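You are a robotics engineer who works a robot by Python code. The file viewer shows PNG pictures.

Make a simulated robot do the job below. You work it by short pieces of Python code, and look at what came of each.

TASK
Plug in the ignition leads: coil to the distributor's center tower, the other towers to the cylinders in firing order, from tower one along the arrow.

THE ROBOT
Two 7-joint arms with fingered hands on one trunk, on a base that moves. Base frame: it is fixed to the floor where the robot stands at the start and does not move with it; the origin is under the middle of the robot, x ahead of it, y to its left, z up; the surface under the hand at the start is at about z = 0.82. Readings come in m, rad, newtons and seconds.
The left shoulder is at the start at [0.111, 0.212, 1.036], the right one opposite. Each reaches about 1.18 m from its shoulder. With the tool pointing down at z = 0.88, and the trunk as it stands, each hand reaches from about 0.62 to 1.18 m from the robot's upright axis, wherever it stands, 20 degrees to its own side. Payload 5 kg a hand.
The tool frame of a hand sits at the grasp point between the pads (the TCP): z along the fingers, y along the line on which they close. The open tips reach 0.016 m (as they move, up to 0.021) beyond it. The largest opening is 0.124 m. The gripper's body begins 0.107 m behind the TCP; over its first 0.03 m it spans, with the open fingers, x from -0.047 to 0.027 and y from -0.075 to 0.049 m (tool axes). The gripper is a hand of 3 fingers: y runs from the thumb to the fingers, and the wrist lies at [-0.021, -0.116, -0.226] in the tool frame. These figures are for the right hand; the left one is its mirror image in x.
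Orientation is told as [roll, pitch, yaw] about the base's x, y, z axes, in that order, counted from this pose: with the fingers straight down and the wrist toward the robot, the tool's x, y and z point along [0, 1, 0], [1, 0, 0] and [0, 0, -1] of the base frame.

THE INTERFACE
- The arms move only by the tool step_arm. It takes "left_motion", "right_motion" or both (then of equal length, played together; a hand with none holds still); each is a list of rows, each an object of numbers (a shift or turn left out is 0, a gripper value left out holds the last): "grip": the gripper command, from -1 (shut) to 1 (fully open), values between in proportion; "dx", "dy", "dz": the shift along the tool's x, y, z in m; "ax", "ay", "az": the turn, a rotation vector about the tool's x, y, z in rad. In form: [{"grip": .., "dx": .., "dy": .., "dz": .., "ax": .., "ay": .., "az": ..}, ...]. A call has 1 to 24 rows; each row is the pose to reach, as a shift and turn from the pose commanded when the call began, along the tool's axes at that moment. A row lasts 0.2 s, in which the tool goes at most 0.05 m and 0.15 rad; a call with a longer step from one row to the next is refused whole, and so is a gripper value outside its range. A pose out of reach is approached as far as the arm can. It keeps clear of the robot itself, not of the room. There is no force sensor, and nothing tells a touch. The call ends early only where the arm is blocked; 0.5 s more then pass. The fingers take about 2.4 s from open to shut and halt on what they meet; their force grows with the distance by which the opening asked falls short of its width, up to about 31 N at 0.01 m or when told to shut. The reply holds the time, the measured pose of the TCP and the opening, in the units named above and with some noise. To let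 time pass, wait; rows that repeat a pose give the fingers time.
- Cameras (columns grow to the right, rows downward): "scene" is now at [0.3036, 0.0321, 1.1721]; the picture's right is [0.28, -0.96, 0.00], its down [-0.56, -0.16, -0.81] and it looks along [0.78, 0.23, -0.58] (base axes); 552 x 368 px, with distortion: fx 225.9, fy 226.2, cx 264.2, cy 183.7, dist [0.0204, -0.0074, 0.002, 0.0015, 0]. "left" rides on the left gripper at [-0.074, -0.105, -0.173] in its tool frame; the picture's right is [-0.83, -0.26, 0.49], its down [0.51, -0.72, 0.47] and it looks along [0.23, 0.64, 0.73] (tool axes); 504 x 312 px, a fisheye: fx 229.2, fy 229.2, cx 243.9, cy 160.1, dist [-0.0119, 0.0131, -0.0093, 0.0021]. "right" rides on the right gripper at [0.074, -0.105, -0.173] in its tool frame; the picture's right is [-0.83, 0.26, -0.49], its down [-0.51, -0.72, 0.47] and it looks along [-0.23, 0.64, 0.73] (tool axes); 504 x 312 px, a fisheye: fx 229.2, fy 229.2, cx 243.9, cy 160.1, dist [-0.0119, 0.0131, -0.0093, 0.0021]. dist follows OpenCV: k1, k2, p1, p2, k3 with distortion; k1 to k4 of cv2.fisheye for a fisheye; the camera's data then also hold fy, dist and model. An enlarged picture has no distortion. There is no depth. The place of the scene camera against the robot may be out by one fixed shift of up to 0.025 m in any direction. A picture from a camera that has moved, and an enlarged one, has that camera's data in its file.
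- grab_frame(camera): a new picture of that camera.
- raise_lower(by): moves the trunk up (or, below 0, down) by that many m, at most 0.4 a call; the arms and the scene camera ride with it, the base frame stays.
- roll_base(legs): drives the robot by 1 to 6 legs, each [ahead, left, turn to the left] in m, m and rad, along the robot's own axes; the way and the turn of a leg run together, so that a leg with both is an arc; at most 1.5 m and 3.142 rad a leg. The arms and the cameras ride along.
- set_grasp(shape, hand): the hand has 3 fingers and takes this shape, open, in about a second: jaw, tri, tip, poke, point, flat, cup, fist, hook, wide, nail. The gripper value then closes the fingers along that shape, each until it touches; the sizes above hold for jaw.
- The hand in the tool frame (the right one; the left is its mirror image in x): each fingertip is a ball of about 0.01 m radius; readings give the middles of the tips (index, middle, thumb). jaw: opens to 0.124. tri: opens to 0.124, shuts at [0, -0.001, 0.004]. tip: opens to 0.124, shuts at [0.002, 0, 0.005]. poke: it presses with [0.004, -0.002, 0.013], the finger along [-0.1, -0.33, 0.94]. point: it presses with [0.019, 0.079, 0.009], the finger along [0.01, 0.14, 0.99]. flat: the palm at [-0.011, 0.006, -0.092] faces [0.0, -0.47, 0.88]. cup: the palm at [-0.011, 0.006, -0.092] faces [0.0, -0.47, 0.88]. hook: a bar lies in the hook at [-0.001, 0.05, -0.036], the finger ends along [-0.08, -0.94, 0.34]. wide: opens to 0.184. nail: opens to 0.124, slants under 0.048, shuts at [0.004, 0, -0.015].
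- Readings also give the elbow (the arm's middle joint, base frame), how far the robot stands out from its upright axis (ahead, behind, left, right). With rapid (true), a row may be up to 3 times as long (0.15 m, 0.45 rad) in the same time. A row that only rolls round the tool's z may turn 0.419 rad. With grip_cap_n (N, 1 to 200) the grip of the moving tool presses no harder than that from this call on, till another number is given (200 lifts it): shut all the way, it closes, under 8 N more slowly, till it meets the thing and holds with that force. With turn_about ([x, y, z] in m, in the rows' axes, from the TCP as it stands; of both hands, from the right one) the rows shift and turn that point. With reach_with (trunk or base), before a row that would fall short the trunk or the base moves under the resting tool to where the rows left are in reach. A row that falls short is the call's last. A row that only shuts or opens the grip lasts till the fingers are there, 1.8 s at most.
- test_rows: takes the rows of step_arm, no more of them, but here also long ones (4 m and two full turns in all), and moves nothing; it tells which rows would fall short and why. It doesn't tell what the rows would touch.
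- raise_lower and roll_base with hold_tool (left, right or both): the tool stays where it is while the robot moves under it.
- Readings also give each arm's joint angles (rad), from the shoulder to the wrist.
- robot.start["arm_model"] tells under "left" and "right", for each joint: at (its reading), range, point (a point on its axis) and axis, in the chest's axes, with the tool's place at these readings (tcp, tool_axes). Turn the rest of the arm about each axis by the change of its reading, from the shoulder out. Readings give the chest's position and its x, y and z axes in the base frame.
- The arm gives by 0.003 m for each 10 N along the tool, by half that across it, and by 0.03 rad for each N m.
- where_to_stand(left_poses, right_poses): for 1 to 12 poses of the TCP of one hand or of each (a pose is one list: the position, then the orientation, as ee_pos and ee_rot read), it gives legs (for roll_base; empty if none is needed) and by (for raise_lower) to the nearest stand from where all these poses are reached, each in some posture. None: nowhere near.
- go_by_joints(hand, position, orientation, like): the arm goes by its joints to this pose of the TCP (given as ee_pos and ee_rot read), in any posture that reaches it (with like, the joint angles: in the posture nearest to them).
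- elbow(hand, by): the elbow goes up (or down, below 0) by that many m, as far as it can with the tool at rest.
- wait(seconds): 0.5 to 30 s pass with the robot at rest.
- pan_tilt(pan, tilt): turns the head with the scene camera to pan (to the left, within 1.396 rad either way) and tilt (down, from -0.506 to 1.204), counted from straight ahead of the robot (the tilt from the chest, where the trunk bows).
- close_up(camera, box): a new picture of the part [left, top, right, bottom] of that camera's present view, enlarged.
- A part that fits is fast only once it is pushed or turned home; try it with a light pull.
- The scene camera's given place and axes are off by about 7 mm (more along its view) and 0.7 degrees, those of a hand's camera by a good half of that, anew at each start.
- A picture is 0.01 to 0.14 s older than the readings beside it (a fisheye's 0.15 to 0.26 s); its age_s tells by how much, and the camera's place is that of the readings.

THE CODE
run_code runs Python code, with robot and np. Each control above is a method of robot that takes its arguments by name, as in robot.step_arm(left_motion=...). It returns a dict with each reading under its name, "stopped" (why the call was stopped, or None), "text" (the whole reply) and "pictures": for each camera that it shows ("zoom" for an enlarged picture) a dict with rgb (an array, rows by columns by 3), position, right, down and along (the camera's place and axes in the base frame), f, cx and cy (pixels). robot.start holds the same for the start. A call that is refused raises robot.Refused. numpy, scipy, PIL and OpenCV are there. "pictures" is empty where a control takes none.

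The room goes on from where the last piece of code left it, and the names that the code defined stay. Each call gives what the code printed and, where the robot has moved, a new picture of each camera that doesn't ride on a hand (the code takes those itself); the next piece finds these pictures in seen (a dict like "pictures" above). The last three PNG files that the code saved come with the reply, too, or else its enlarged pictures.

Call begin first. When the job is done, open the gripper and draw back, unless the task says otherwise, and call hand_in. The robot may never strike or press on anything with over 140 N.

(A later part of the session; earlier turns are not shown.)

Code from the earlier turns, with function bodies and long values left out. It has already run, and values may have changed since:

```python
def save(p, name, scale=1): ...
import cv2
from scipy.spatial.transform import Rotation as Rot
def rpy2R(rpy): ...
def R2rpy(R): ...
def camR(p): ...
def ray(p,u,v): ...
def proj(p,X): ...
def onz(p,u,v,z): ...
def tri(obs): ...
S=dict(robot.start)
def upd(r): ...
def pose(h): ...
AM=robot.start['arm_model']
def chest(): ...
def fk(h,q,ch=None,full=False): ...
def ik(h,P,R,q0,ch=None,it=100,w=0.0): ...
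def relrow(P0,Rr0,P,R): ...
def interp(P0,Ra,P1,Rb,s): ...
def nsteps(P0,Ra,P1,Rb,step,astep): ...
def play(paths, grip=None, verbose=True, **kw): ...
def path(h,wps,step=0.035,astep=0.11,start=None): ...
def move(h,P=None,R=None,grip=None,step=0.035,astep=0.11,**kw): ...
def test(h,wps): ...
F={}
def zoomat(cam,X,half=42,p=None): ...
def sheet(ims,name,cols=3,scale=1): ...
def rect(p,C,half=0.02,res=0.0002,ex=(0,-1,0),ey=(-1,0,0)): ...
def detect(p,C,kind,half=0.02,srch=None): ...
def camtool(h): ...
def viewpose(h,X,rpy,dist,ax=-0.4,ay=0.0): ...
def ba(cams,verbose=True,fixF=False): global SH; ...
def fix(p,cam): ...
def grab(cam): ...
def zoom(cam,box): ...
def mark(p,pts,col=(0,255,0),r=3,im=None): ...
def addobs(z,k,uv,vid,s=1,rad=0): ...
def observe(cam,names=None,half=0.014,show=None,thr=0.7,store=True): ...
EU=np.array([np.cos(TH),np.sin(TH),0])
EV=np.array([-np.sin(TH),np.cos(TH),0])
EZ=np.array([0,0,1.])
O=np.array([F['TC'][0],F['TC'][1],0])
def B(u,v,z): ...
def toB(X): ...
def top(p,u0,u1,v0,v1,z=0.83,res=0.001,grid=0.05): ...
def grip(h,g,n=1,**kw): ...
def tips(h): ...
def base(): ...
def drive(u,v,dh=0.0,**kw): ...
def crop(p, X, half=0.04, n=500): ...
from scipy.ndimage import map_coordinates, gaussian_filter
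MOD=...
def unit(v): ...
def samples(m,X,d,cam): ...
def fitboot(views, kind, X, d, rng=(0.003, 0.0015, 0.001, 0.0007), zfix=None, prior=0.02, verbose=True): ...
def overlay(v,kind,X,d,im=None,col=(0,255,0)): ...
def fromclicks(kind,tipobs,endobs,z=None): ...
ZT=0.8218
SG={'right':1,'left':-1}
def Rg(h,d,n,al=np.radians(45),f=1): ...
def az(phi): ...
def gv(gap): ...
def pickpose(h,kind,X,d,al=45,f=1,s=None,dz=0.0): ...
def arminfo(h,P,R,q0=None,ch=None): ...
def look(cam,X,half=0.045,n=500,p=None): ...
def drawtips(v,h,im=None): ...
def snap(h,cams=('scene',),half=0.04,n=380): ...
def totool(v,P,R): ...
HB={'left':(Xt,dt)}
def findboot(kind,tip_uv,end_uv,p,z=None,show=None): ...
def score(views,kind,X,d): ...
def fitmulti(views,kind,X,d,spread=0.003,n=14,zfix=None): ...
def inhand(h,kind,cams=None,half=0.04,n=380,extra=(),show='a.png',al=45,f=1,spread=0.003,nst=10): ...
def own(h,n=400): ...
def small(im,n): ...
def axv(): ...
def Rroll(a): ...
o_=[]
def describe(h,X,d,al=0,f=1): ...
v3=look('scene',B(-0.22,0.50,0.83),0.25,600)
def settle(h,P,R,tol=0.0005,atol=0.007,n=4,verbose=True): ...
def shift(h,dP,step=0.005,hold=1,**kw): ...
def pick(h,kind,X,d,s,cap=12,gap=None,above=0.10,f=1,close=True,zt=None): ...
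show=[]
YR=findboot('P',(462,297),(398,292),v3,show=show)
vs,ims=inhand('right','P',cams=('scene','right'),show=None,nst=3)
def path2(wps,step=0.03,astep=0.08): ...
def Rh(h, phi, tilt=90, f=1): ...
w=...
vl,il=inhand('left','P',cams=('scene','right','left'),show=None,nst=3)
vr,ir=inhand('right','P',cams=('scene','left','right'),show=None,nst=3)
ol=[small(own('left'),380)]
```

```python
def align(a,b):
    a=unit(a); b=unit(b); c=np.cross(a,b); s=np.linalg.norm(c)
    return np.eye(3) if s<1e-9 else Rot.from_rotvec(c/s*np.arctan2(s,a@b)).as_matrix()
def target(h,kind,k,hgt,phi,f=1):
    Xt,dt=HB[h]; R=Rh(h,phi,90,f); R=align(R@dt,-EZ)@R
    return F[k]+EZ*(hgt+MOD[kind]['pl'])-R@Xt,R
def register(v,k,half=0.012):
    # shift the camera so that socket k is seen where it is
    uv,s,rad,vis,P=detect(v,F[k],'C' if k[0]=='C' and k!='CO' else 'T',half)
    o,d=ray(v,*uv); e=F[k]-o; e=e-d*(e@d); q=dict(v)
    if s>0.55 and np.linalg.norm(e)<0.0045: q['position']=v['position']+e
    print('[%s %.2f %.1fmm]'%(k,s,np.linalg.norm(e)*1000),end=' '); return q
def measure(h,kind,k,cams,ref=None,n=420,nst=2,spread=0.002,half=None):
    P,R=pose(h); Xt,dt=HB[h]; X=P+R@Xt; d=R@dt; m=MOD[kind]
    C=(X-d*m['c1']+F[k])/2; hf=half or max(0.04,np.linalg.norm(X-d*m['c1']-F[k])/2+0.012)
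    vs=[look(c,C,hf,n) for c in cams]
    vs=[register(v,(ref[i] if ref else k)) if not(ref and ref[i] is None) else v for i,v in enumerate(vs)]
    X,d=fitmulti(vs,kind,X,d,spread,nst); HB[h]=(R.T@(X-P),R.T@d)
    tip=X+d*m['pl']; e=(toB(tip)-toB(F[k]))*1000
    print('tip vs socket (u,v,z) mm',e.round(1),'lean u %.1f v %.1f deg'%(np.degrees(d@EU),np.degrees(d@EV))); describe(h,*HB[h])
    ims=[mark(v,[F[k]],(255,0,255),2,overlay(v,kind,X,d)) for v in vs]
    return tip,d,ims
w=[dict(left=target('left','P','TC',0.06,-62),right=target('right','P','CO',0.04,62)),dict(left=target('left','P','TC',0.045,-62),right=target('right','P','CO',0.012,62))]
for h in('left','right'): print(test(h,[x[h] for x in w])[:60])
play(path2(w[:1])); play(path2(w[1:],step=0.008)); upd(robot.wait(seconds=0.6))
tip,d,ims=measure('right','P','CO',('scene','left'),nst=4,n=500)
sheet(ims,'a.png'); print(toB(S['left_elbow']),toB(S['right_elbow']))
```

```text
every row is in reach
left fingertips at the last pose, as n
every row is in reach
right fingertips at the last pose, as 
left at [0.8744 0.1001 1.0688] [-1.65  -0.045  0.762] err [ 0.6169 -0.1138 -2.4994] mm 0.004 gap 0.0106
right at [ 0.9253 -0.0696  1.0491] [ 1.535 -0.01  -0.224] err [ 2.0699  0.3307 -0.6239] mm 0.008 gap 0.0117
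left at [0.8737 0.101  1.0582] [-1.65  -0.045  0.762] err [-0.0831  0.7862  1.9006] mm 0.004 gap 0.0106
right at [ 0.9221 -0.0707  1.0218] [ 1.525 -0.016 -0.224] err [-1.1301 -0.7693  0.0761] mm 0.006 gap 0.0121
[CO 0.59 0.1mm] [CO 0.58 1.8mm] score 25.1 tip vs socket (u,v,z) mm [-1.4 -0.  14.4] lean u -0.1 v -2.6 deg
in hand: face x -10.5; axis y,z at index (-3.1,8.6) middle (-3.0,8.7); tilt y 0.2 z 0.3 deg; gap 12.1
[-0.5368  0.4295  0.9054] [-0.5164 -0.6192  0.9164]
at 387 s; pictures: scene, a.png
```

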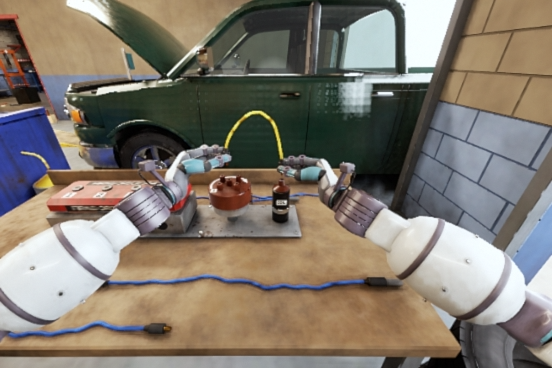

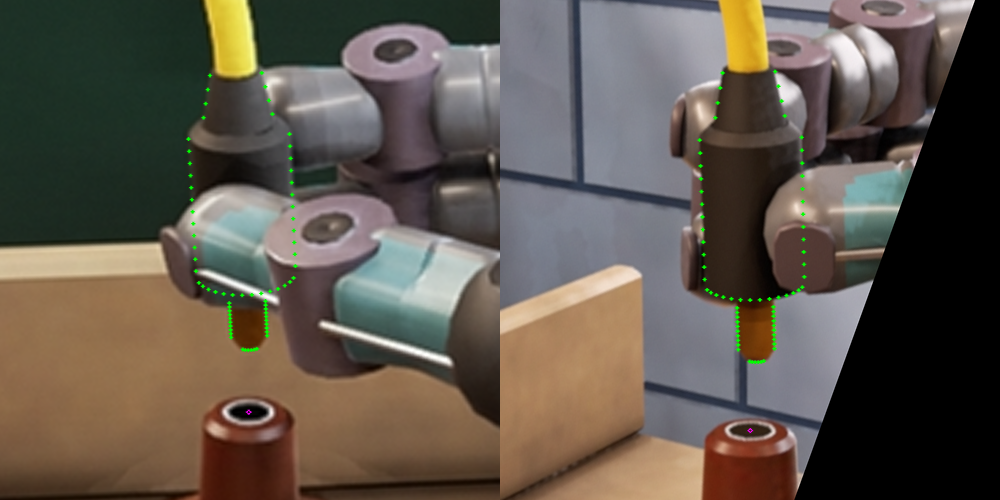

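```python
def correct(h,kind,k,hgt,rot=True,step=0.004,hold=2):
    P,R=pose(h); Xt,dt=HB[h]; Rn=align(R@dt,-EZ)@R if rot else R
    Pn=F[k]+EZ*hgt-Rn@(Xt+dt*MOD[kind]['pl'])
    pa_=path(h,[(Pn,Rn)],step=step,astep=0.03); pa_+=[pa_[-1]]*hold
    play({h:pa_},verbose=False); P2,R2=pose(h); tip=P2+R2@(Xt+dt*MOD[kind]['pl'])
    print('by readings: tip',((toB(tip)-toB(F[k]))*1000).round(1),'lean %.1f %.1f'%(np.degrees(R2@dt@EU),np.degrees(R2@dt@EV)))
correct('right','P','CO',0.005); upd(robot.wait(seconds=0.5))
tip,d,ims=measure('right','P','CO',('scene','left'),n=420)
correct('right','P','CO',0.003,rot=False); upd(robot.wait(seconds=0.5))
tip,d,ims2=measure('right','P','CO',('scene','left'),n=420)
sheet(ims+ims2,'a.png',cols=4)
```

```text
by readings: tip [-0.9 -0.   7.6] lean -0.2 -0.1
[CO 0.58 0.1mm] [CO 0.57 1.8mm] score 24.3 tip vs socket (u,v,z) mm [-0.1 -0.2  5.5] lean u 0.8 v -0.8 deg
in hand: face x -12.3; axis y,z at index (-3.0,8.8) middle (-2.4,8.9); tilt y 1.4 z 0.2 deg; gap 11.8
by readings: tip [-0.6  1.5  2.2] lean 0.8 -0.8
[CO 0.58 0.1mm] [CO 0.61 1.7mm] score 24.5 tip vs socket (u,v,z) mm [-0.   0.7  2.1] lean u 0.7 v -0.6 deg
in hand: face x -12.3; axis y,z at index (-2.0,8.4) middle (-1.5,8.5); tilt y 1.2 z 0.2 deg; gap 11.8
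at 390 s; pictures: scene, a.png
```

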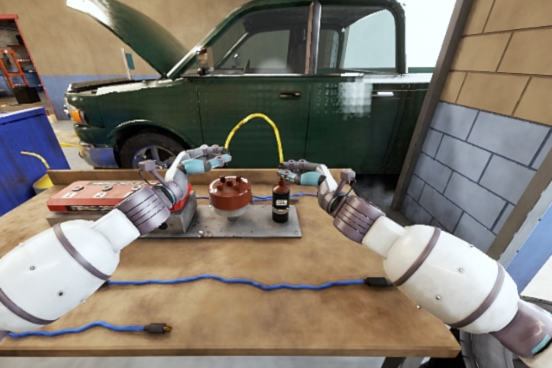

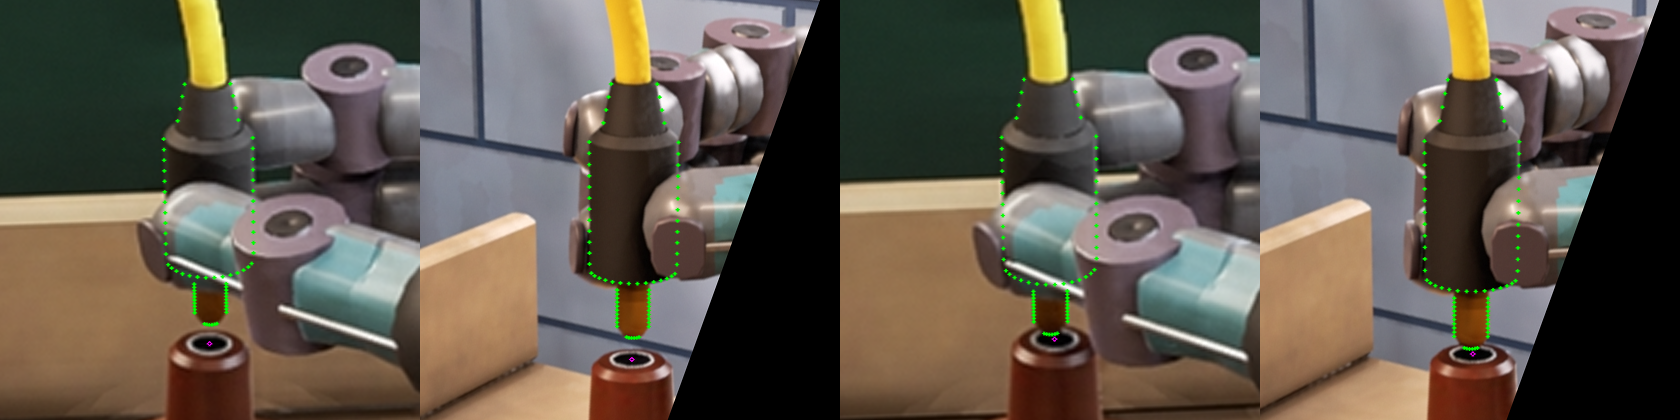

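```python
dP=shift('right',-0.008*EZ-0.0005*EV,step=0.002,hold=2); print('moved',(toB(O+dP)*1000).round(1)); upd(robot.wait(seconds=0.5))
tip,d,ims=measure('right','P','CO',('scene','left'),ref=(None,None),n=420)
sheet(ims,'a.png',cols=4)
```

```text
moved [-0.2 -2.9 -7.1]
score 20.5 tip vs socket (u,v,z) mm [-0.  -1.2 -6.3] lean u 2.3 v -1.8 deg
in hand: face x -13.5; axis y,z at index (-3.7,9.5) middle (-2.3,9.4); tilt y 3.2 z -0.2 deg; gap 11.7
at 392 s; pictures: scene, a.png
```

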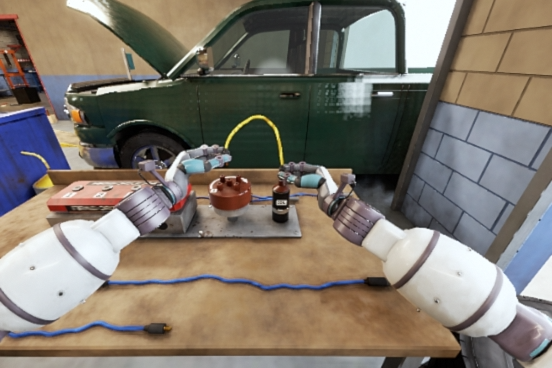

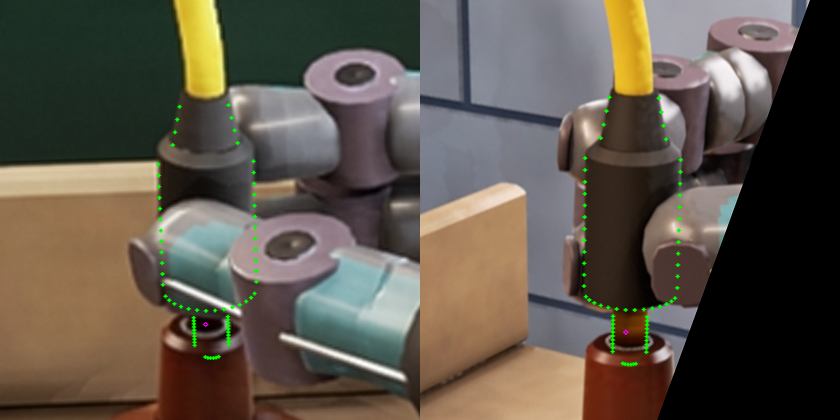

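```python
dP=shift('right',-0.004*EZ+0.0012*EV,step=0.002,hold=2); print('moved',(toB(O+dP)*1000).round(1))
dP=shift('right',-0.005*EZ,step=0.002,hold=2); print('moved',(toB(O+dP)*1000).round(1)); upd(robot.wait(seconds=0.5))
tip,d,ims=measure('right','P','CO',('scene','left'),ref=(None,None),n=500)
sheet([look('scene',F['CO']+0.012*EZ,0.035,500),look('left',F['CO']+0.012*EZ,0.035,500)],'a.png',cols=4); print(tips('right'))
```

```text
moved [ 0.4  0.8 -4.7]
moved [ 0.4  1.2 -1.5]
score 17.0 tip vs socket (u,v,z) mm [  7.8   0.2 -12.2] lean u 10.7 v 0.8 deg
in hand: face x -13.6; axis y,z at index (-1.8,7.8) middle (2.3,10.4); tilt y 9.2 z 6.0 deg; gap 11.3
[[ 0.0129  0.0129  0.0047]
 [-0.0122  0.0138  0.005 ]
 [ 0.0011 -0.018   0.0034]]
at 395 s; pictures: scene, a.png
```

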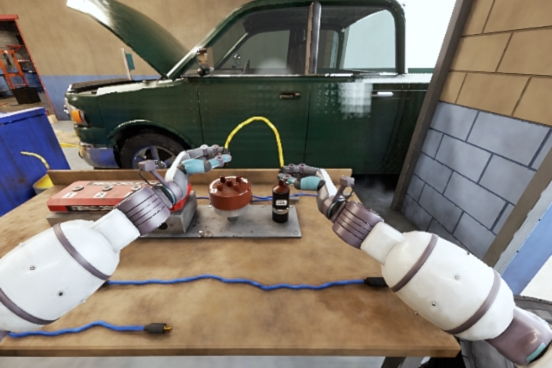

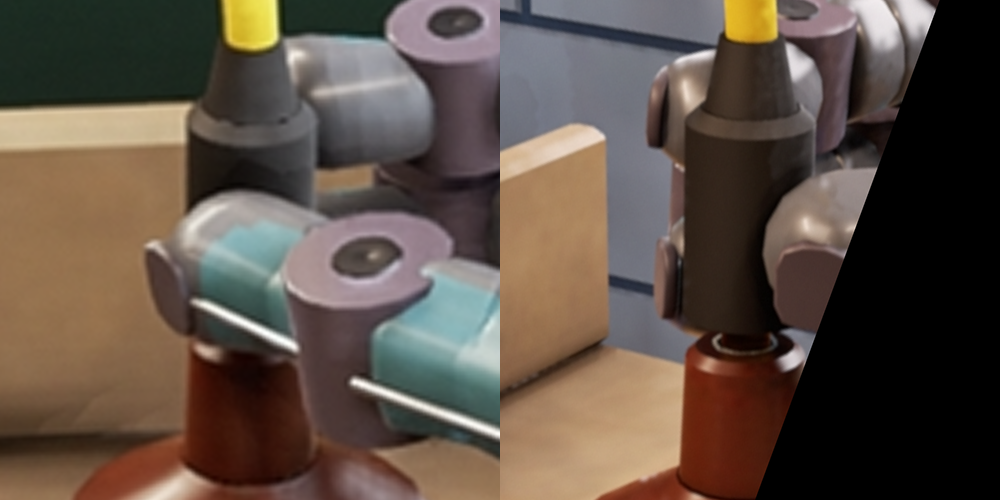

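```python
HB['right']=(np.array([-0.0125,-0.0018,0.0088]),unit([-1,0.02,0.003]))
ims=[]
for i in range(2):
    dP=shift('right',-0.003*EZ,step=0.001,hold=2); print('moved',(toB(O+dP)*1000).round(1),R2rpy(pose('right')[1])); upd(robot.wait(seconds=0.5))
    ims+=[look('scene',F['CO']+0.012*EZ,0.035,420),look('left',F['CO']+0.012*EZ,0.035,420)]; print(tips('right').ravel(),S['right_finger_gap'],toB(pose('right')[0]))
    if dP[2]<-0.0025: break
sheet(ims,'a.png',cols=4)
```

```text
moved [-0.7 -0.5 -1.9] [ 1.569  0.    -0.225]
[ 0.0114  0.0142  0.0053 -0.0122  0.0138  0.005   0.0011 -0.018   0.0034] 0.0113 [-0.0024 -0.1686  0.9955]
moved [-0.4 -0.6 -3.9] [ 1.568  0.001 -0.223]
[ 0.012   0.0139  0.0064 -0.0103  0.0139  0.005   0.0013 -0.017   0.0024] 0.0097 [-0.003  -0.1692  0.9915]
at 398 s; pictures: scene, a.png
```

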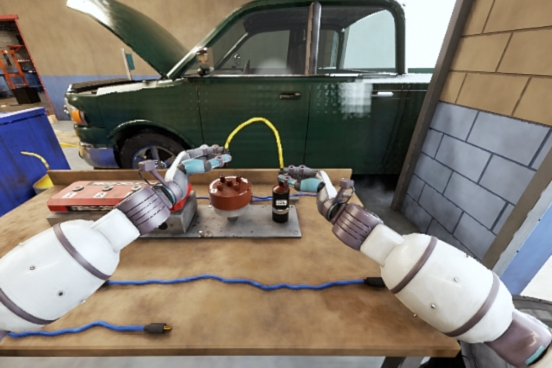

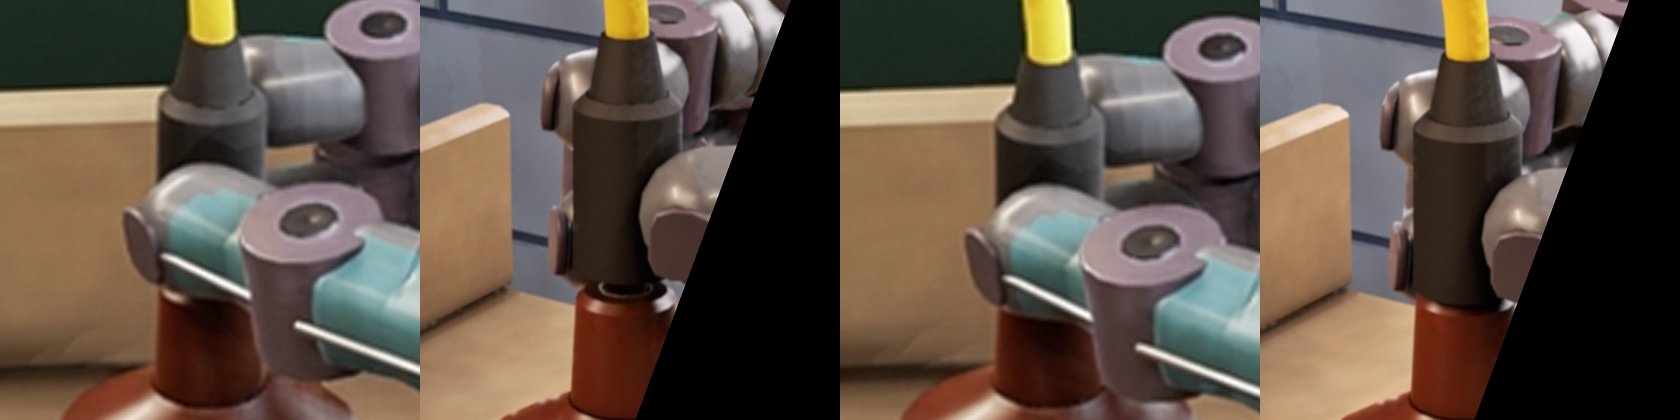

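```python
ims=[]
def pair(k,cams,half=0.035,n=380,up=0.012): return [look(c,F[k]+up*EZ,half,n) for c in cams]
dP=shift('right',-0.0015*EZ,step=0.001,hold=2); print('moved',(toB(O+dP)*1000).round(1)); upd(robot.wait(seconds=0.5)); ims+=pair('CO',('scene','left'))
dP=shift('right',0.004*EZ,step=0.002,hold=1); print('moved',(toB(O+dP)*1000).round(1))
grip('right',-1,3,grip_cap_n=3)
dP=shift('right',0.006*EZ,step=0.001,hold=2); print('moved',(toB(O+dP)*1000).round(1)); upd(robot.wait(seconds=0.5)); ims+=pair('CO',('scene','left'))
print(tips('right').ravel(),S['right_finger_gap'],S['left_finger_gap'],toB(pose('right')[0]))
sheet(ims,'a.png',cols=4)
```

```text
moved [ 1.1 -0.  -0.2]
moved [-0.6  0.3  0.8]
moved [1.2 1.3 3.2]
[ 0.012   0.0138  0.005  -0.0117  0.0139  0.0052 -0.0008 -0.0187  0.0032] 0.0106 0.0107 [-0.0009 -0.168   0.9956]
at 404 s; pictures: scene, a.png
```

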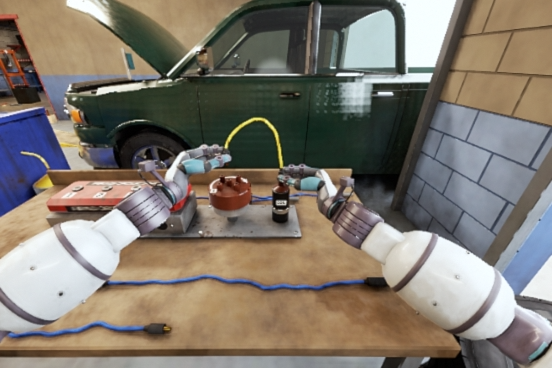

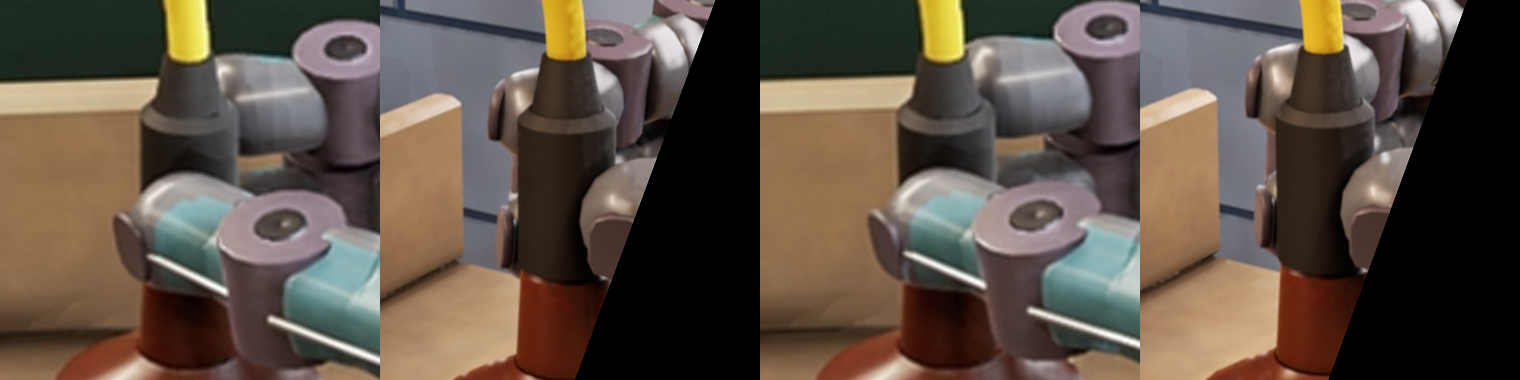

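```python
def release(h,gap=0.032,up=0.0,back=0.06):
    grip(h,gv(gap),2); P,R=pose(h)
    if up: shift(h,up*EZ,step=0.004)
    zz_=R[:,2].copy(); zz_[2]=0
    P,R=pose(h); move(h,P-unit(zz_)*back+0.01*EZ,R,step=0.015,verbose=False)
release('right')
def watch(h,X,camdir,dist=0.33,elev=14,ax=-0.3,ay=0.3):
    # hand pose (camera up) whose camera looks at X from bench azimuth camdir (deg, the direction it looks in)
    e=np.radians(elev); look_=az(camdir)*np.cos(e)-EZ*np.sin(e); cp,cR=camtool(h)
    dl=cR@unit([np.tan(ax*SG[h]),np.tan(ay),1]); up_t=np.array([SG[h]*1.0,0,0])
    def fr(a,b): a=unit(a); b=unit(b-a*(a@b)); return np.array([a,b,np.cross(a,b)]).T
    R=fr(look_,EZ)@fr(dl,up_t).T
    return X-look_*dist-R@cp,R
Pw,Rw=watch('right',F['TC']+0.02*EZ,70,0.36,14,-0.35,0.3); print(toB(Pw),R2rpy(Rw)); arminfo('right',Pw,Rw)
print(test('right',[(Pw,Rw)])[:60])
sheet(pair('CO',('scene','left'),0.05,450),'a.png')
```

```text
[-0.0106 -0.1752  0.9832] [1.4103 0.0487 0.2111]
right e 0.0001 [ 2.04  0.89 -1.73  1.63  0.5   0.14  2.48] elbow [-0.48 -0.66  1.11] wrist [-0.1  -0.35  1.  ]
every row is in reach
right fingertips at the last pose, as
at 407 s; pictures: scene, a.png
```

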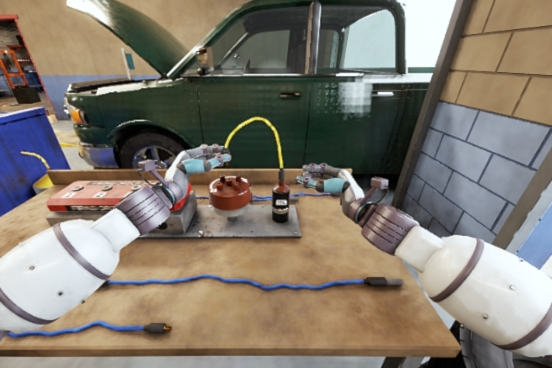

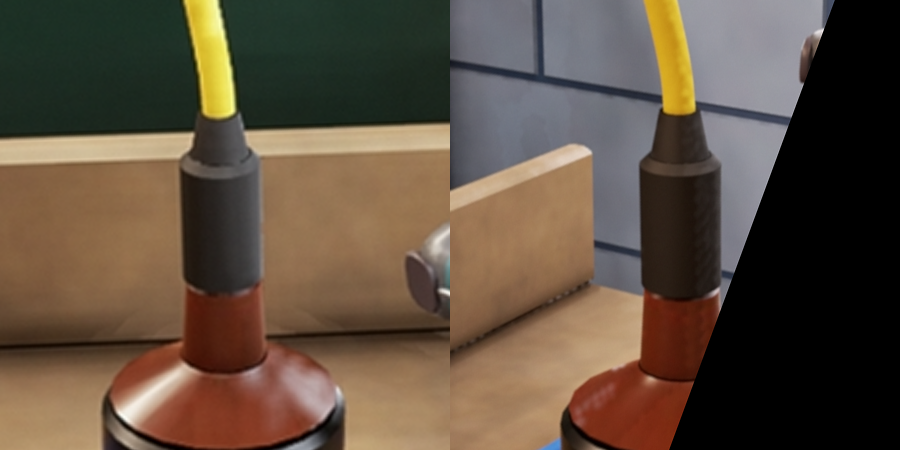

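```python
Pw,Rw=watch('right',F['TC']+0.02*EZ,104,0.42,15,-0.35,0.3); print(toB(Pw),R2rpy(Rw)); arminfo('right',Pw,Rw)
P,R=pose('right'); wp=[(B(-0.03,-0.30,1.02),R),(B(0.10,-0.30,1.02),Rw),(Pw,Rw)]
print(test('right',wp)[:60])
play({'right':path('right',wp)}); print(toB(S['right_elbow']))
Pt,Rt=target('left','P','TC',0.014,-50); move('left',Pt,Rt,step=0.01,astep=0.06); upd(robot.wait(seconds=0.6))
tip,d,ims=measure('left','P','TC',('scene','right'),ref=('T2','TC'),nst=4,n=500)
sheet(ims,'a.png')
```

```text
[ 0.1033 -0.2077  1.0016] [1.3935 0.0537 0.8037]
right e 0.0149 [ 2.04  0.23 -1.93  0.16  0.2   1.49  2.93] elbow [-0.33 -0.39  1.09] wrist [ 0.11 -0.41  1.02]
right hand would fall short: row 2, 3 (row 2: the arm is str
right at [ 1.0436 -0.1712  1.0184] [1.408 0.039 0.714] err [  8.9354 -90.2355  16.7745] mm 0.093 gap 0.0301
!! short: time: 411.1
left_ee_pos: [0.8726, 0.103, 1.0578]
left_ee_rot: [-1.647, -0.046, 0.754]
left_finger_gap: 0.0098
left_shape: tri
left_fingertips: [[-0.0125, 0.0134, 0.0049], [0.0121, 0.0144, 0.0046], [0.0006, -0.0167, 0.0038]]
left_joint angles: [1.314, 0.784, -0.747, 1.862, 0.012, -0.38, 2.574]
left_e
[-0.349  -0.4579  1.1012]
left at [0.8719 0.097  1.0266] [-1.645 -0.041  0.967] err [-0.3146 -1.7285  1.3006] mm 0.006 gap 0.0101
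[T2 0.71 0.3mm] [TC 0.82 0.9mm] score 26.5 tip vs socket (u,v,z) mm [-2.9 -1.  15. ] lean u -3.3 v 3.2 deg
in hand: face x 16.2; axis y,z at index (-1.4,12.8) middle (-2.8,8.6); tilt y -2.9 z -8.9 deg; gap 10.1
at 413 s; pictures: scene, a.png
```

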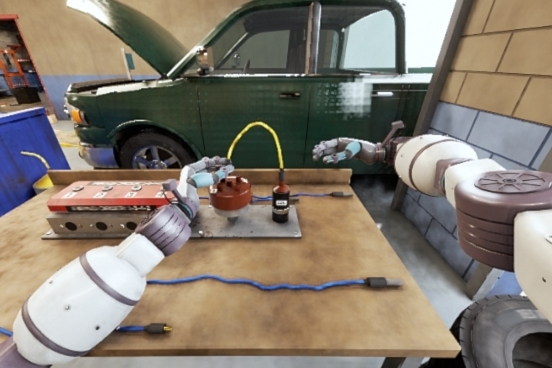

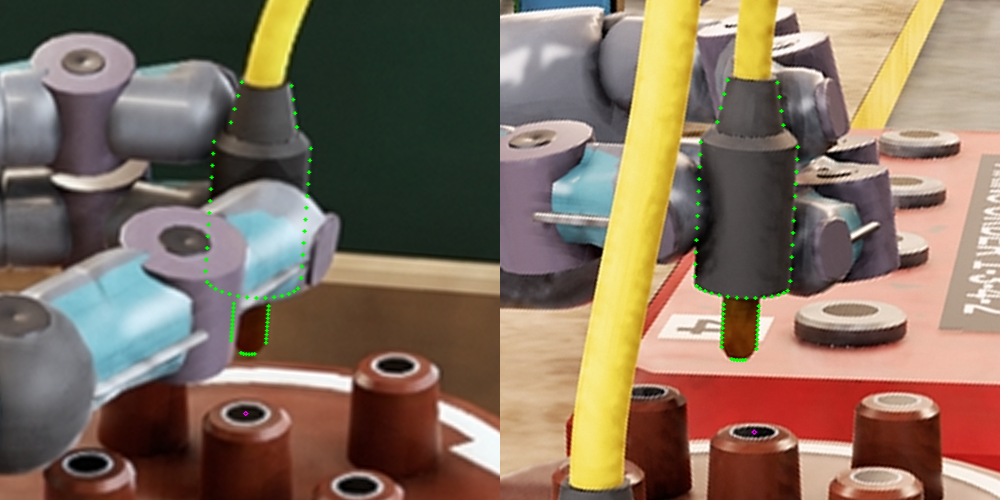

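```python
def ok(h,wps):
    t=test(h,wps)
    if 'every row is in reach' not in t: print(t); raise Exception('out of reach')
Pt,Rt=target('left','P','TC',0.006,-37); pa_=path('left',[(Pt,Rt)],step=0.004,astep=0.05); play({'left':pa_+[pa_[-1]]*2}); upd(robot.wait(seconds=0.5))
tip,d,ims=measure('left','P','TC',('scene','right'),ref=(None,'TC'),nst=1,n=420)
correct('left','P','TC',0.0025,rot=np.hypot(d[0],d[1])>0.04); upd(robot.wait(seconds=0.5))
tip,d,ims2=measure('left','P','TC',('scene','right'),ref=(None,'T4'),nst=1,n=420)
sheet(ims+ims2,'a.png',cols=4)
```

```text
STOPPED: stopped in row 4 (left hand): the arm was blocked; the commanded pose is now the measured one
left at [0.8705 0.1077 1.0373] [-1.704 -0.068  1.095] err [-0.393   9.7706 20.238 ] mm 0.104 gap 0.0084
!! short: time: 415.2
left_ee_pos: [0.8705, 0.1077, 1.0373]
left_ee_rot: [-1.704, -0.068, 1.095]
left_finger_gap: 0.0084
left_shape: tri
left_fingertips: [[-0.0125, 0.0133, 0.0058], [0.0132, 0.0134, 0.0048], [0.0001, -0.0171, 0.004]]
left_joint angles: [1.122, 0.565, -0.588, 1.93, -0.433, -0.702, 2.66]
left_e
[TC 0.87 1.5mm] score 23.6 tip vs socket (u,v,z) mm [ 1.3  9.3 26. ] lean u -1.2 v 2.5 deg
in hand: face x 16.1; axis y,z at index (-2.2,13.8) middle (-3.5,9.2); tilt y -2.9 z -10.2 deg; gap 8.2
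STOPPED: stopped in row 4 (left hand): the arm was blocked; the commanded pose is now the measured one
!! short: time: 417.6
left_ee_pos: [0.8697, 0.1112, 1.0447]
left_ee_rot: [-1.723, -0.074, 1.101]
left_finger_gap: 0.0089
left_shape: tri
left_fingertips: [[-0.0125, 0.0133, 0.0058], [0.0126, 0.0139, 0.0047], [0.0001, -0.0171, 0.004]]
left_joint angles: [1.121, 0.564, -0.578, 1.93, -0.454, -0.691, 2.679]
left_
by readings: tip [ 1.4 12.5 33.6] lean -0.2 2.0
[T4 0.59 1.6mm] score 22.5 tip vs socket (u,v,z) mm [ 2.9 15.3 33.4] lean u -0.2 v 4.4 deg
in hand: face x 16.5; axis y,z at index (-0.9,14.1) middle (-1.4,8.8); tilt y -1.1 z -11.9 deg; gap 9.8
at 418 s; pictures: scene, a.png
```

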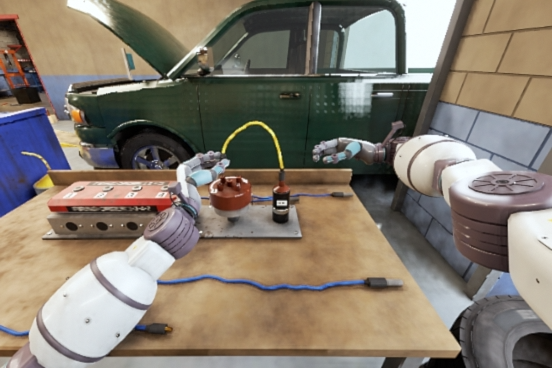

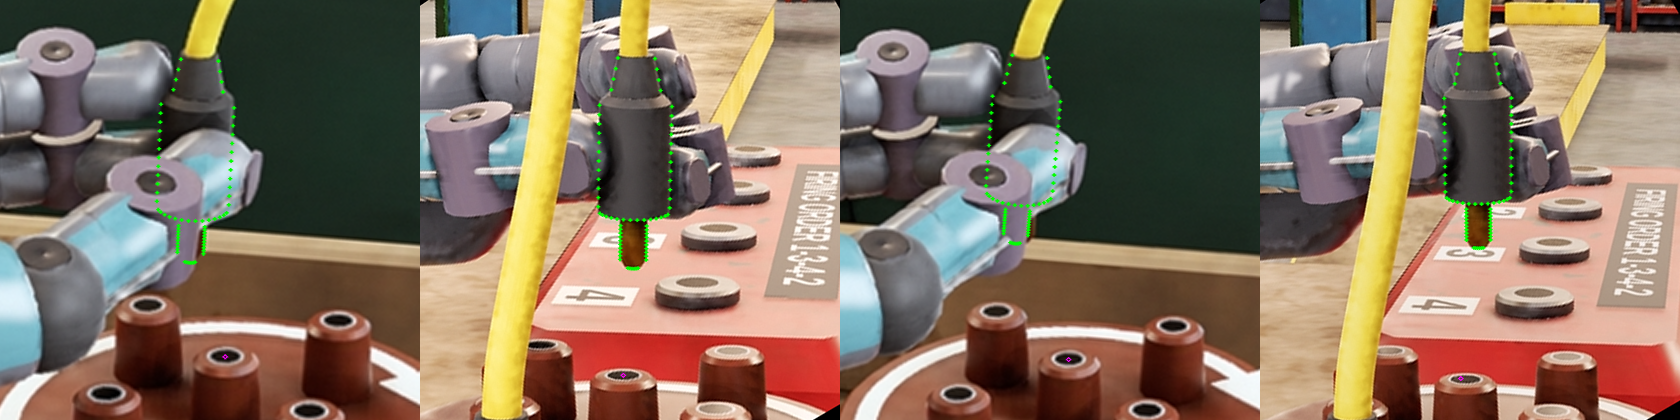

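```python
print('elbow',toB(S['left_elbow']))
upd(robot.elbow(hand='left',by=0.25)); print('elbow',toB(S['left_elbow']),S['left_finger_gap'])
assert S['left_elbow'][2]>0.95 and S['left_finger_gap']>0.004
Pt,Rt=target('left','P','TC',0.008,-37); pa_=path('left',[(Pt,Rt)],step=0.006,astep=0.05); r=play({'left':pa_+[pa_[-1]]*2}); upd(robot.wait(seconds=0.5))
print('elbow',toB(S['left_elbow']))
tip,d,ims=measure('left','P','TC',('scene','right'),ref=(None,'TC'),nst=1,n=420)
sheet(ims,'a.png',cols=4)
```

```text
elbow [-0.5567  0.3483  0.8094]
elbow [-0.5275  0.4121  0.8913] 0.0098
Traceback (most recent call last):
  File "code58", line 4, in <module>
    assert S['left_elbow'][2]>0.95 and S['left_finger_gap']>0.004
           ^^^^^^^^^^^^^^^^^^^^^^^^^^^^^^^^^^^^^^^^^^^^^^^^^^^^^^
AssertionError
at 419 s; pictures: scene
```

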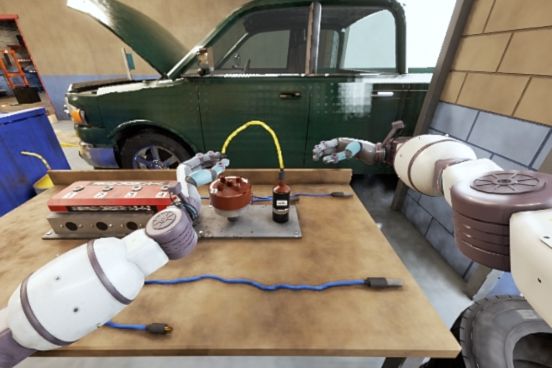

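```python
def clear(pts):
    # forearm (elbow to wrist) over the bench: height of its underside above the top
    a,b=toB(pts[3]),toB(pts[5]); s=np.linspace(0,1,21)[:,None]; Q=a+(b-a)*s; r=np.interp(s[:,0],[0,0.2,0.65,1],[0.065,0.075,0.07,0.05])
    du=np.maximum(-0.39-Q[:,0],0); dv=np.maximum(np.maximum(-0.465-Q[:,1],Q[:,1]-0.8),0); dz=np.maximum(Q[:,2]-ZT,0)
    return float((np.sqrt(du**2+dv**2+dz**2)-r).min())
def armnow(h):
    _,_,pts,_=fk(h,S[h+'_joint angles'],full=True); return clear(pts)
def chest_at(dz=0,du=0,dv=0,dh=0):
    cp,cR=chest(); x,y,hd=S['robot x, y, heading']; c0=np.array([x,y,0]); fw=np.array([np.cos(hd),np.sin(hd),0]); lf=np.cross(EZ,fw)
    cp=cp+dz*EZ-0.2*dz*fw; cR=Rot.from_rotvec(-lf*0.9*dz).as_matrix()@cR
    Z=Rot.from_rotvec(EZ*dh).as_matrix(); return c0+Z@(cp-c0)+du*EU+dv*EV, Z@cR
def bestarm(h,P,R,ch=None,q0=None,n=14):
    q,e=ik(h,P,R,S[h+'_joint angles'] if q0 is None else q0,ch)
    if e>0.002: return None
    rg=np.array(AM[h]['range']); out=[]
    for i in range(n):
        p,T,pts,axs=fk(h,q,ch,True); out.append((clear(pts),toB(pts[3]).round(2),q.round(2)))
        J=np.vstack([np.cross(axs,p-pts).T,axs.T]); ns=np.linalg.svd(J)[2][-1]
        g=(np.cross(axs[:3],pts[3]-pts[:3])[:,2]@ns[:3]); qn=q+np.sign(g)*ns*0.15
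        if (qn<rg[:,0]+0.08).any() or (qn>rg[:,1]-0.08).any(): break
        q,e=ik(h,P,R,qn,ch)
    return out[0],out[-1]
print(S['left_joint angles'],armnow('left'),clear(fk('left',[1.122,0.565,-0.588,1.93,-0.433,-0.702,2.66],full=True)[2]))
for phi in(-37,-55):
    Pt,Rt=target('left','P','TC',-0.008,phi)
    for dz,du,dv in((0,0,0),(0.15,0,0),(0,-0.1,0),(0.15,-0.1,0)):
        b=bestarm('left',Pt,Rt,chest_at(dz,du,dv),n=6); print(phi,dz,du,dv,b and ('%.3f %.3f'%(b[0][0],b[1][0]),b[1][1],b[1][2]))
print(S['left_finger_gap'])
```

```text
[1.319, 0.74, -0.881, 1.93, -0.536, -0.813, 3.005] 0.035787273048560136 -0.002287531135382201
-37 0 0 0 ('-0.019 -0.019', array([-0.55,  0.35,  0.82]), array([ 1.14,  0.57, -0.73,  1.9 , -0.69, -0.84,  2.97]))
-37 0.15 0 0 ('0.014 0.014', array([-0.67,  0.17,  0.86]), array([ 0.71,  0.15, -0.3 ,  1.61, -1.13, -0.33,  2.97]))
-37 0 -0.1 0 ('-0.007 -0.007', array([-0.6 ,  0.29,  0.82]), array([ 1.25,  0.44, -0.68,  1.61, -0.71, -0.67,  2.97]))
-37 0.15 -0.1 0 ('0.028 0.028', array([-0.69,  0.05,  0.89]), array([ 0.89, -0.14,  0.06,  1.3 , -1.43,  0.  ,  2.96]))
-55 0 0 0 ('-0.010 -0.010', array([-0.56,  0.39,  0.84]), array([ 1.14,  0.66, -0.67,  1.84, -0.51, -0.42,  2.97]))
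-55 0.15 0 0 ('0.021 0.021', array([-0.64,  0.25,  0.88]), array([ 0.78,  0.33, -0.36,  1.55, -0.86, -0.04,  2.96]))
-55 0 -0.1 0 ('0.002 0.002', array([-0.6 ,  0.34,  0.85]), array([ 1.29,  0.54, -0.68,  1.54, -0.52, -0.28,  2.97]))
-55 0.15 -0.1 0 ('0.033 0.036', array([-0.66,  0.21,  0.92]), array([ 0.98,  0.24, -0.35,  1.22, -0.36,  0.1 ,  2.43]))
0.0098
at 419 s; pictures: none, as the robot has not moved
```

```python
upd(robot.raise_lower(by=0.18,hold_tool='left')); print(toB(pose('left')[0]),toB(pose('right')[0]),S['left_finger_gap'],armnow('left'),toB(S['left_elbow']),S['left_joint angles'])
Pw,Rw=watch('right',F['TC']+0.02*EZ,75,0.46,14,-0.35,0.3); print(toB(Pw)); print(bestarm('right',Pw,Rw,n=2))
wp=[(B(0.0,-0.31,1.12),Rw),(Pw,Rw)]; ok('right',wp); play({'right':path('right',wp,step=0.045,astep=0.14)}); print(armnow('right'),armnow('left'))
upd(robot.pan_tilt(pan=0.1,tilt=0.7))
tip,d,ims=measure('left','P','TC',('scene','right'),ref=('TC','TC'),nst=1,n=420)
sheet(ims,'a.png',cols=4)
```

```text
[-0.0051  0.0213  1.0422] [ 0.0387 -0.2954  1.4707] 0.0092 0.06439870484439125 [-0.6529  0.2413  0.9226] [0.637, 0.3, -0.4, 1.55, -1.049, -0.291, 3.012]
[-0.0204 -0.2692  1.0073]
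None
right at [ 0.9324 -0.1773  1.0121] [1.406 0.044 0.297] err [ 0.738  -4.2973  4.7515] mm 0.006 gap 0.0301
0.16414390929673622 0.06619127356884044
[TC 0.79 0.2mm] [TC 0.28 1.2mm] score 21.3 tip vs socket (u,v,z) mm [ 2.1 13.7 32.3] lean u -0.6 v 3.1 deg
in hand: face x 16.0; axis y,z at index (-1.2,14.2) middle (-2.2,9.4); tilt y -2.5 z -11.3 deg; gap 8.7
at 428 s; pictures: scene, a.png
```

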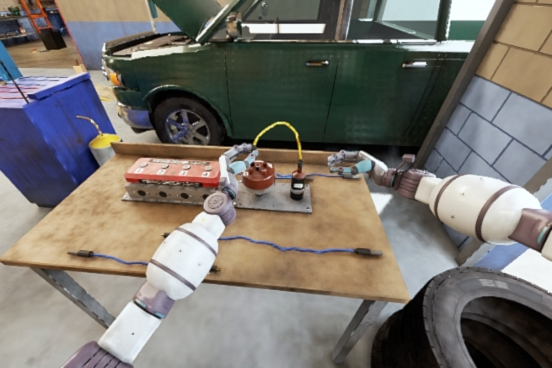

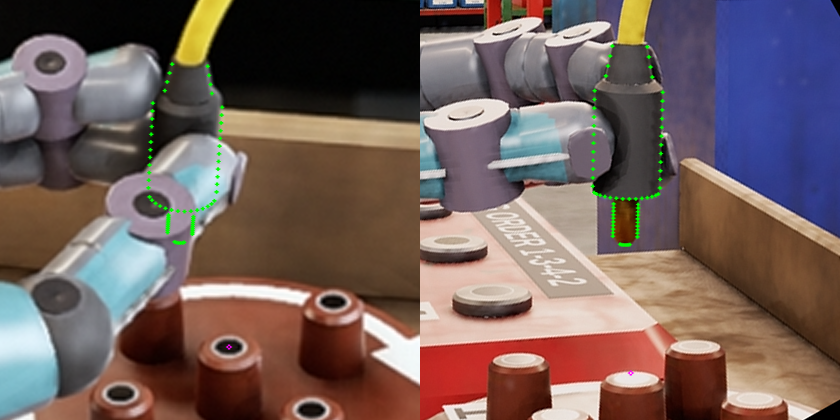

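```python
Pt,Rt=target('left','P','TC',0.008,-37); pa_=path('left',[(Pt,Rt)],step=0.006,astep=0.05); r=play({'left':pa_+[pa_[-1]]*2}); upd(robot.wait(seconds=0.5))
print('clear',armnow('left')); assert not r['stopped']
tip,d,ims=measure('left','P','TC',('scene','right'),ref=('T4',None),nst=1,n=420)
correct('left','P','TC',0.003,rot=False); upd(robot.wait(seconds=0.5))
tip,d,ims2=measure('left','P','TC',('scene','right'),ref=('T4',None),nst=1,n=420); print('clear',armnow('left'))
sheet(ims+ims2,'a.png',cols=4)
```

```text
left at [0.8702 0.0978 1.0186] [-1.767 -0.036  1.198] err [ 0.3624 -0.118   0.269 ] mm 0.007 gap 0.0087
clear 0.038571224845992305
[T4 0.71 0.3mm] score 21.1 tip vs socket (u,v,z) mm [-0.2 -1.   8.2] lean u -0.6 v -1.8 deg
in hand: face x 16.1; axis y,z at index (-0.8,13.6) middle (-2.4,9.1); tilt y -3.8 z -10.6 deg; gap 8.7
by readings: tip [-1.2 -0.5  4.4] lean -0.6 -1.8
[T4 0.73 0.3mm] score 20.1 tip vs socket (u,v,z) mm [-3.3 -2.9  3.4] lean u -5.6 v -5.3 deg
in hand: face x 17.3; axis y,z at index (0.8,15.0) middle (-3.8,9.2); tilt y -9.7 z -12.4 deg; gap 9.4
clear 0.03497761922075704
at 432 s; pictures: scene, a.png
```

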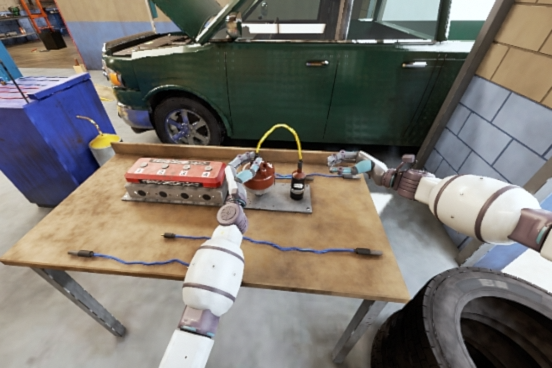

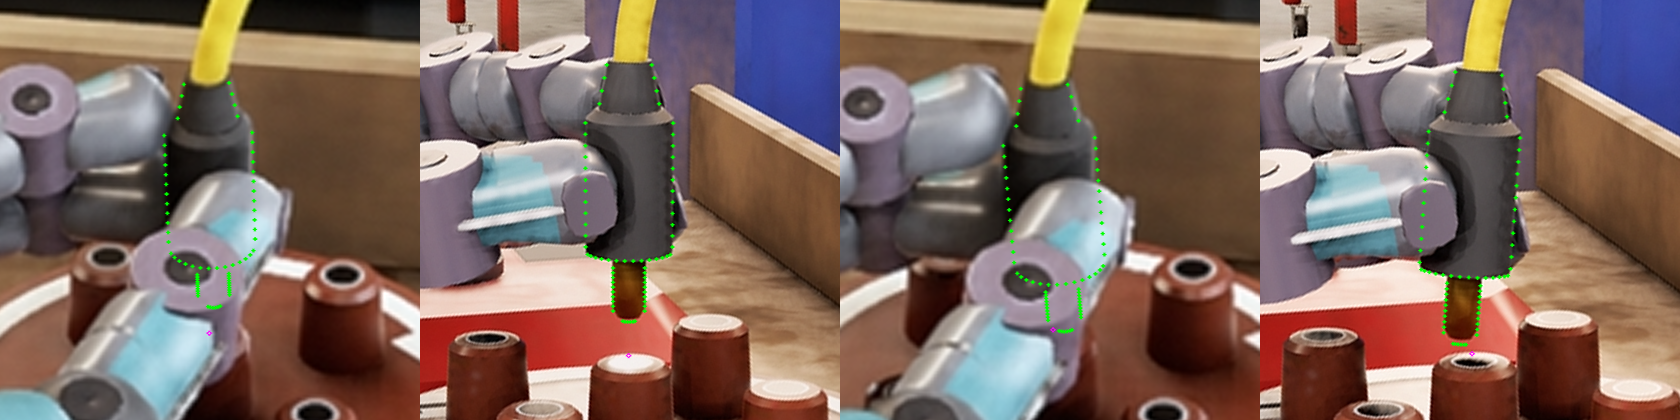

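```python
def fitboot(views,kind,X,d,rng=(0.003,0.0015,0.001,0.0007),zfix=None,prior=0.02,verbose=True,cons=(),zmin=None):
    m=MOD[kind]; X=np.array(X,float); d=unit(d); Xi,di=X.copy(),d.copy()
    for v in views:
        if '_lab' not in v: v['_lab']=gaussian_filter(cv2.cvtColor(v['rgb'],cv2.COLOR_RGB2LAB).astype(np.float32),(1.0,1.0,0))
    for rg in rng:
        A=[];b=[];W=[]; e1=unit(np.cross(d,[0.3,0.5,0.8])); e2=np.cross(d,e1)
        for v in views:
            lab=v['_lab']; pts,nr=samples(m,X,d,v['position'])
            if zmin is not None: k_=pts[:,2]>zmin; pts,nr=pts[k_],nr[k_]
            vw=pts-v['position']; vw/=np.linalg.norm(vw,axis=1)[:,None]; nr=nr-vw*(nr*vw).sum(1)[:,None]; nr/=np.linalg.norm(nr,axis=1)[:,None]
            ts=np.arange(-rg-0.0004,rg+0.00041,0.0001); uv=proj(v,(pts[:,None]+ts[None,:,None]*nr[:,None]).reshape(-1,3))
            pr_=np.stack([map_coordinates(lab[...,c],[uv[:,1],uv[:,0]],order=1,mode='nearest') for c in range(3)],1).reshape(len(pts),len(ts),3)*[1,1.5,1.5]
            g=np.linalg.norm(pr_[:,6:]-pr_[:,:-6],axis=2); tt=ts[3:-3]; ii=(np.minimum(g,60)*np.exp(-0.5*(tt/rg)**2)+0.05*g).argmax(1); gi=g[np.arange(len(pts)),ii]
            k_=(gi>7)&(ii>0)&(ii<len(tt)-1)
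            A.append(np.c_[nr,(nr*np.cross(e1,pts-X)).sum(1),(nr*np.cross(e2,pts-X)).sum(1)][k_]); b.append(tt[ii][k_]); W.append(np.minimum(1,gi/30)[k_]*v.get('w',1))
        A=np.vstack(A);b=np.concatenate(b);W=np.concatenate(W); x=np.zeros(5)
        Ap=np.diag([1,1,1,0.02,0.02])*np.sqrt(prior); bp=Ap@np.r_[Xi-X,np.cross(d,di)@e1,np.cross(d,di)@e2]
        cs_=list(cons)+([(0,EZ,zfix,10),(-0.03,EZ,zfix,10)] if zfix is not None else [])
        for s,n,val,wt in cs_:
            Ap=np.vstack([Ap,wt*np.r_[n,n@np.cross(e1,d*s),n@np.cross(e2,d*s)]]); bp=np.r_[bp,wt*(val-n@(X+d*s))]
        for it in range(12):
            r=b-A@x; w=np.sqrt(W/(1+(r/max(0.00025,rg*0.5*0.75**it))**2)**2)
            x=np.linalg.lstsq(np.vstack([A*w[:,None],Ap]),np.r_[b*w,bp],rcond=None)[0]
        X=X+x[:3]; d=Rot.from_rotvec(x[3]*e1+x[4]*e2).apply(d)
    r=b-A@x
    if verbose: print('fit n',len(b),'inl',int((abs(r)<0.0004).sum()),'med %.2f mm'%(np.median(abs(r))*1000))
    return X,d
def fitmulti(views,kind,X,d,spread=0.003,n=14,zfix=None,**kw):
    rs=np.random.RandomState(0); best=None
    for i in range(n):
        X0=X+(rs.randn(3)*spread*0.7 if i else 0); d0=unit(d+(rs.randn(3)*spread*18 if i else 0))
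        Xa,da=fitboot(views,kind,X0,d0,rng=(0.003,0.002,0.0012,0.0007),zfix=zfix,verbose=False,**kw)
        s=score(views,kind,Xa,da)
        if best is None or s>best[0]: best=(s,Xa,da)
    print('score %.1f'%best[0],end=' '); return best[1],best[2]
def measure(h,kind,k,cams,ref=None,n=420,nst=4,spread=0.002,half=None,yfix=None,wy=3,hide=False,off=None):
    P,R=pose(h); Xt,dt=HB[h]; X=P+R@Xt; d=R@dt; m=MOD[kind]
    C=(X-d*m['c1']+F[k])/2; hf=half or max(0.04,np.linalg.norm(X-d*m['c1']-F[k])/2+0.012)
    vs=[look(c,C,hf,n) for c in cams]
    vs=[register(v,(ref[i] if ref else k)) if not(ref and ref[i] is None) else v for i,v in enumerate(vs)]
    if off:
        for v,c in zip(vs,cams): v['position']=v['position']+off.get(c,0)
    cons=[] if yfix is None else [(-0.028,R[:,1],P@R[:,1]+yfix[0],wy),(-0.004,R[:,1],P@R[:,1]+yfix[1],wy)]
    X,d=fitmulti(vs,kind,X,d,spread,nst,cons=cons,zmin=F[k][2]+0.001 if hide else None); HB[h]=(R.T@(X-P),R.T@d)
    tip=X+d*m['pl']; e=(toB(tip)-toB(F[k]))*1000
    print('tip vs socket (u,v,z) mm',e.round(1),'lean u %.1f v %.1f deg'%(np.degrees(d@EU),np.degrees(d@EV))); describe(h,*HB[h])
    ims=[mark(v,[F[k]],(255,0,255),2,overlay(v,kind,X,d)) for v in vs]
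    return tip,d,ims
HB['left']=(np.array([0.0161,-0.0026,0.007]),unit([0.96,-0.05,-0.26]))
off={'right':0.0013*EZ}; allims=[]
print(S['left_finger_gap'])
tip,d,ims=measure('left','P','TC',('right',),ref=(None,),yfix=(-0.0012,-0.0024),off=off); allims+=ims
e=F['TC']-tip
if np.linalg.norm(e[:2])<0.007 and np.hypot(d[0],d[1])<0.2:
    shift('left',np.r_[e[:2],e[2]+0.002],step=0.003,hold=1); upd(robot.wait(seconds=0.5))
    tip,d,ims=measure('left','P','TC',('right',),ref=(None,),yfix=(-0.0012,-0.0024),off=off); allims+=ims; e=F['TC']-tip
    if np.linalg.norm(e[:2])<0.002:
        dP=shift('left',np.r_[e[:2],e[2]-0.007],step=0.002,hold=2); print(toB(O+dP)*1000); upd(robot.wait(seconds=0.5))
        allims+=pair('TC',('right','scene'),0.04,420,0.02)
sheet(allims,'a.png',cols=4); print(S['left_finger_gap'],armnow('left'))
```

```text
0.0094
score 28.8 tip vs socket (u,v,z) mm [-2.3  0.6  5. ] lean u -3.5 v 1.6 deg
in hand: face x 15.5; axis y,z at index (-1.1,15.6) middle (-2.5,8.6); tilt y -2.9 z -15.0 deg; gap 9.4
score 28.7 tip vs socket (u,v,z) mm [1.7 1.2 0.5] lean u -3.4 v 1.6 deg
in hand: face x 15.7; axis y,z at index (-1.1,15.8) middle (-2.5,8.8); tilt y -2.8 z -14.7 deg; gap 8.4
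0.0084 0.032872410818354764
at 433 s; pictures: scene, a.png
```

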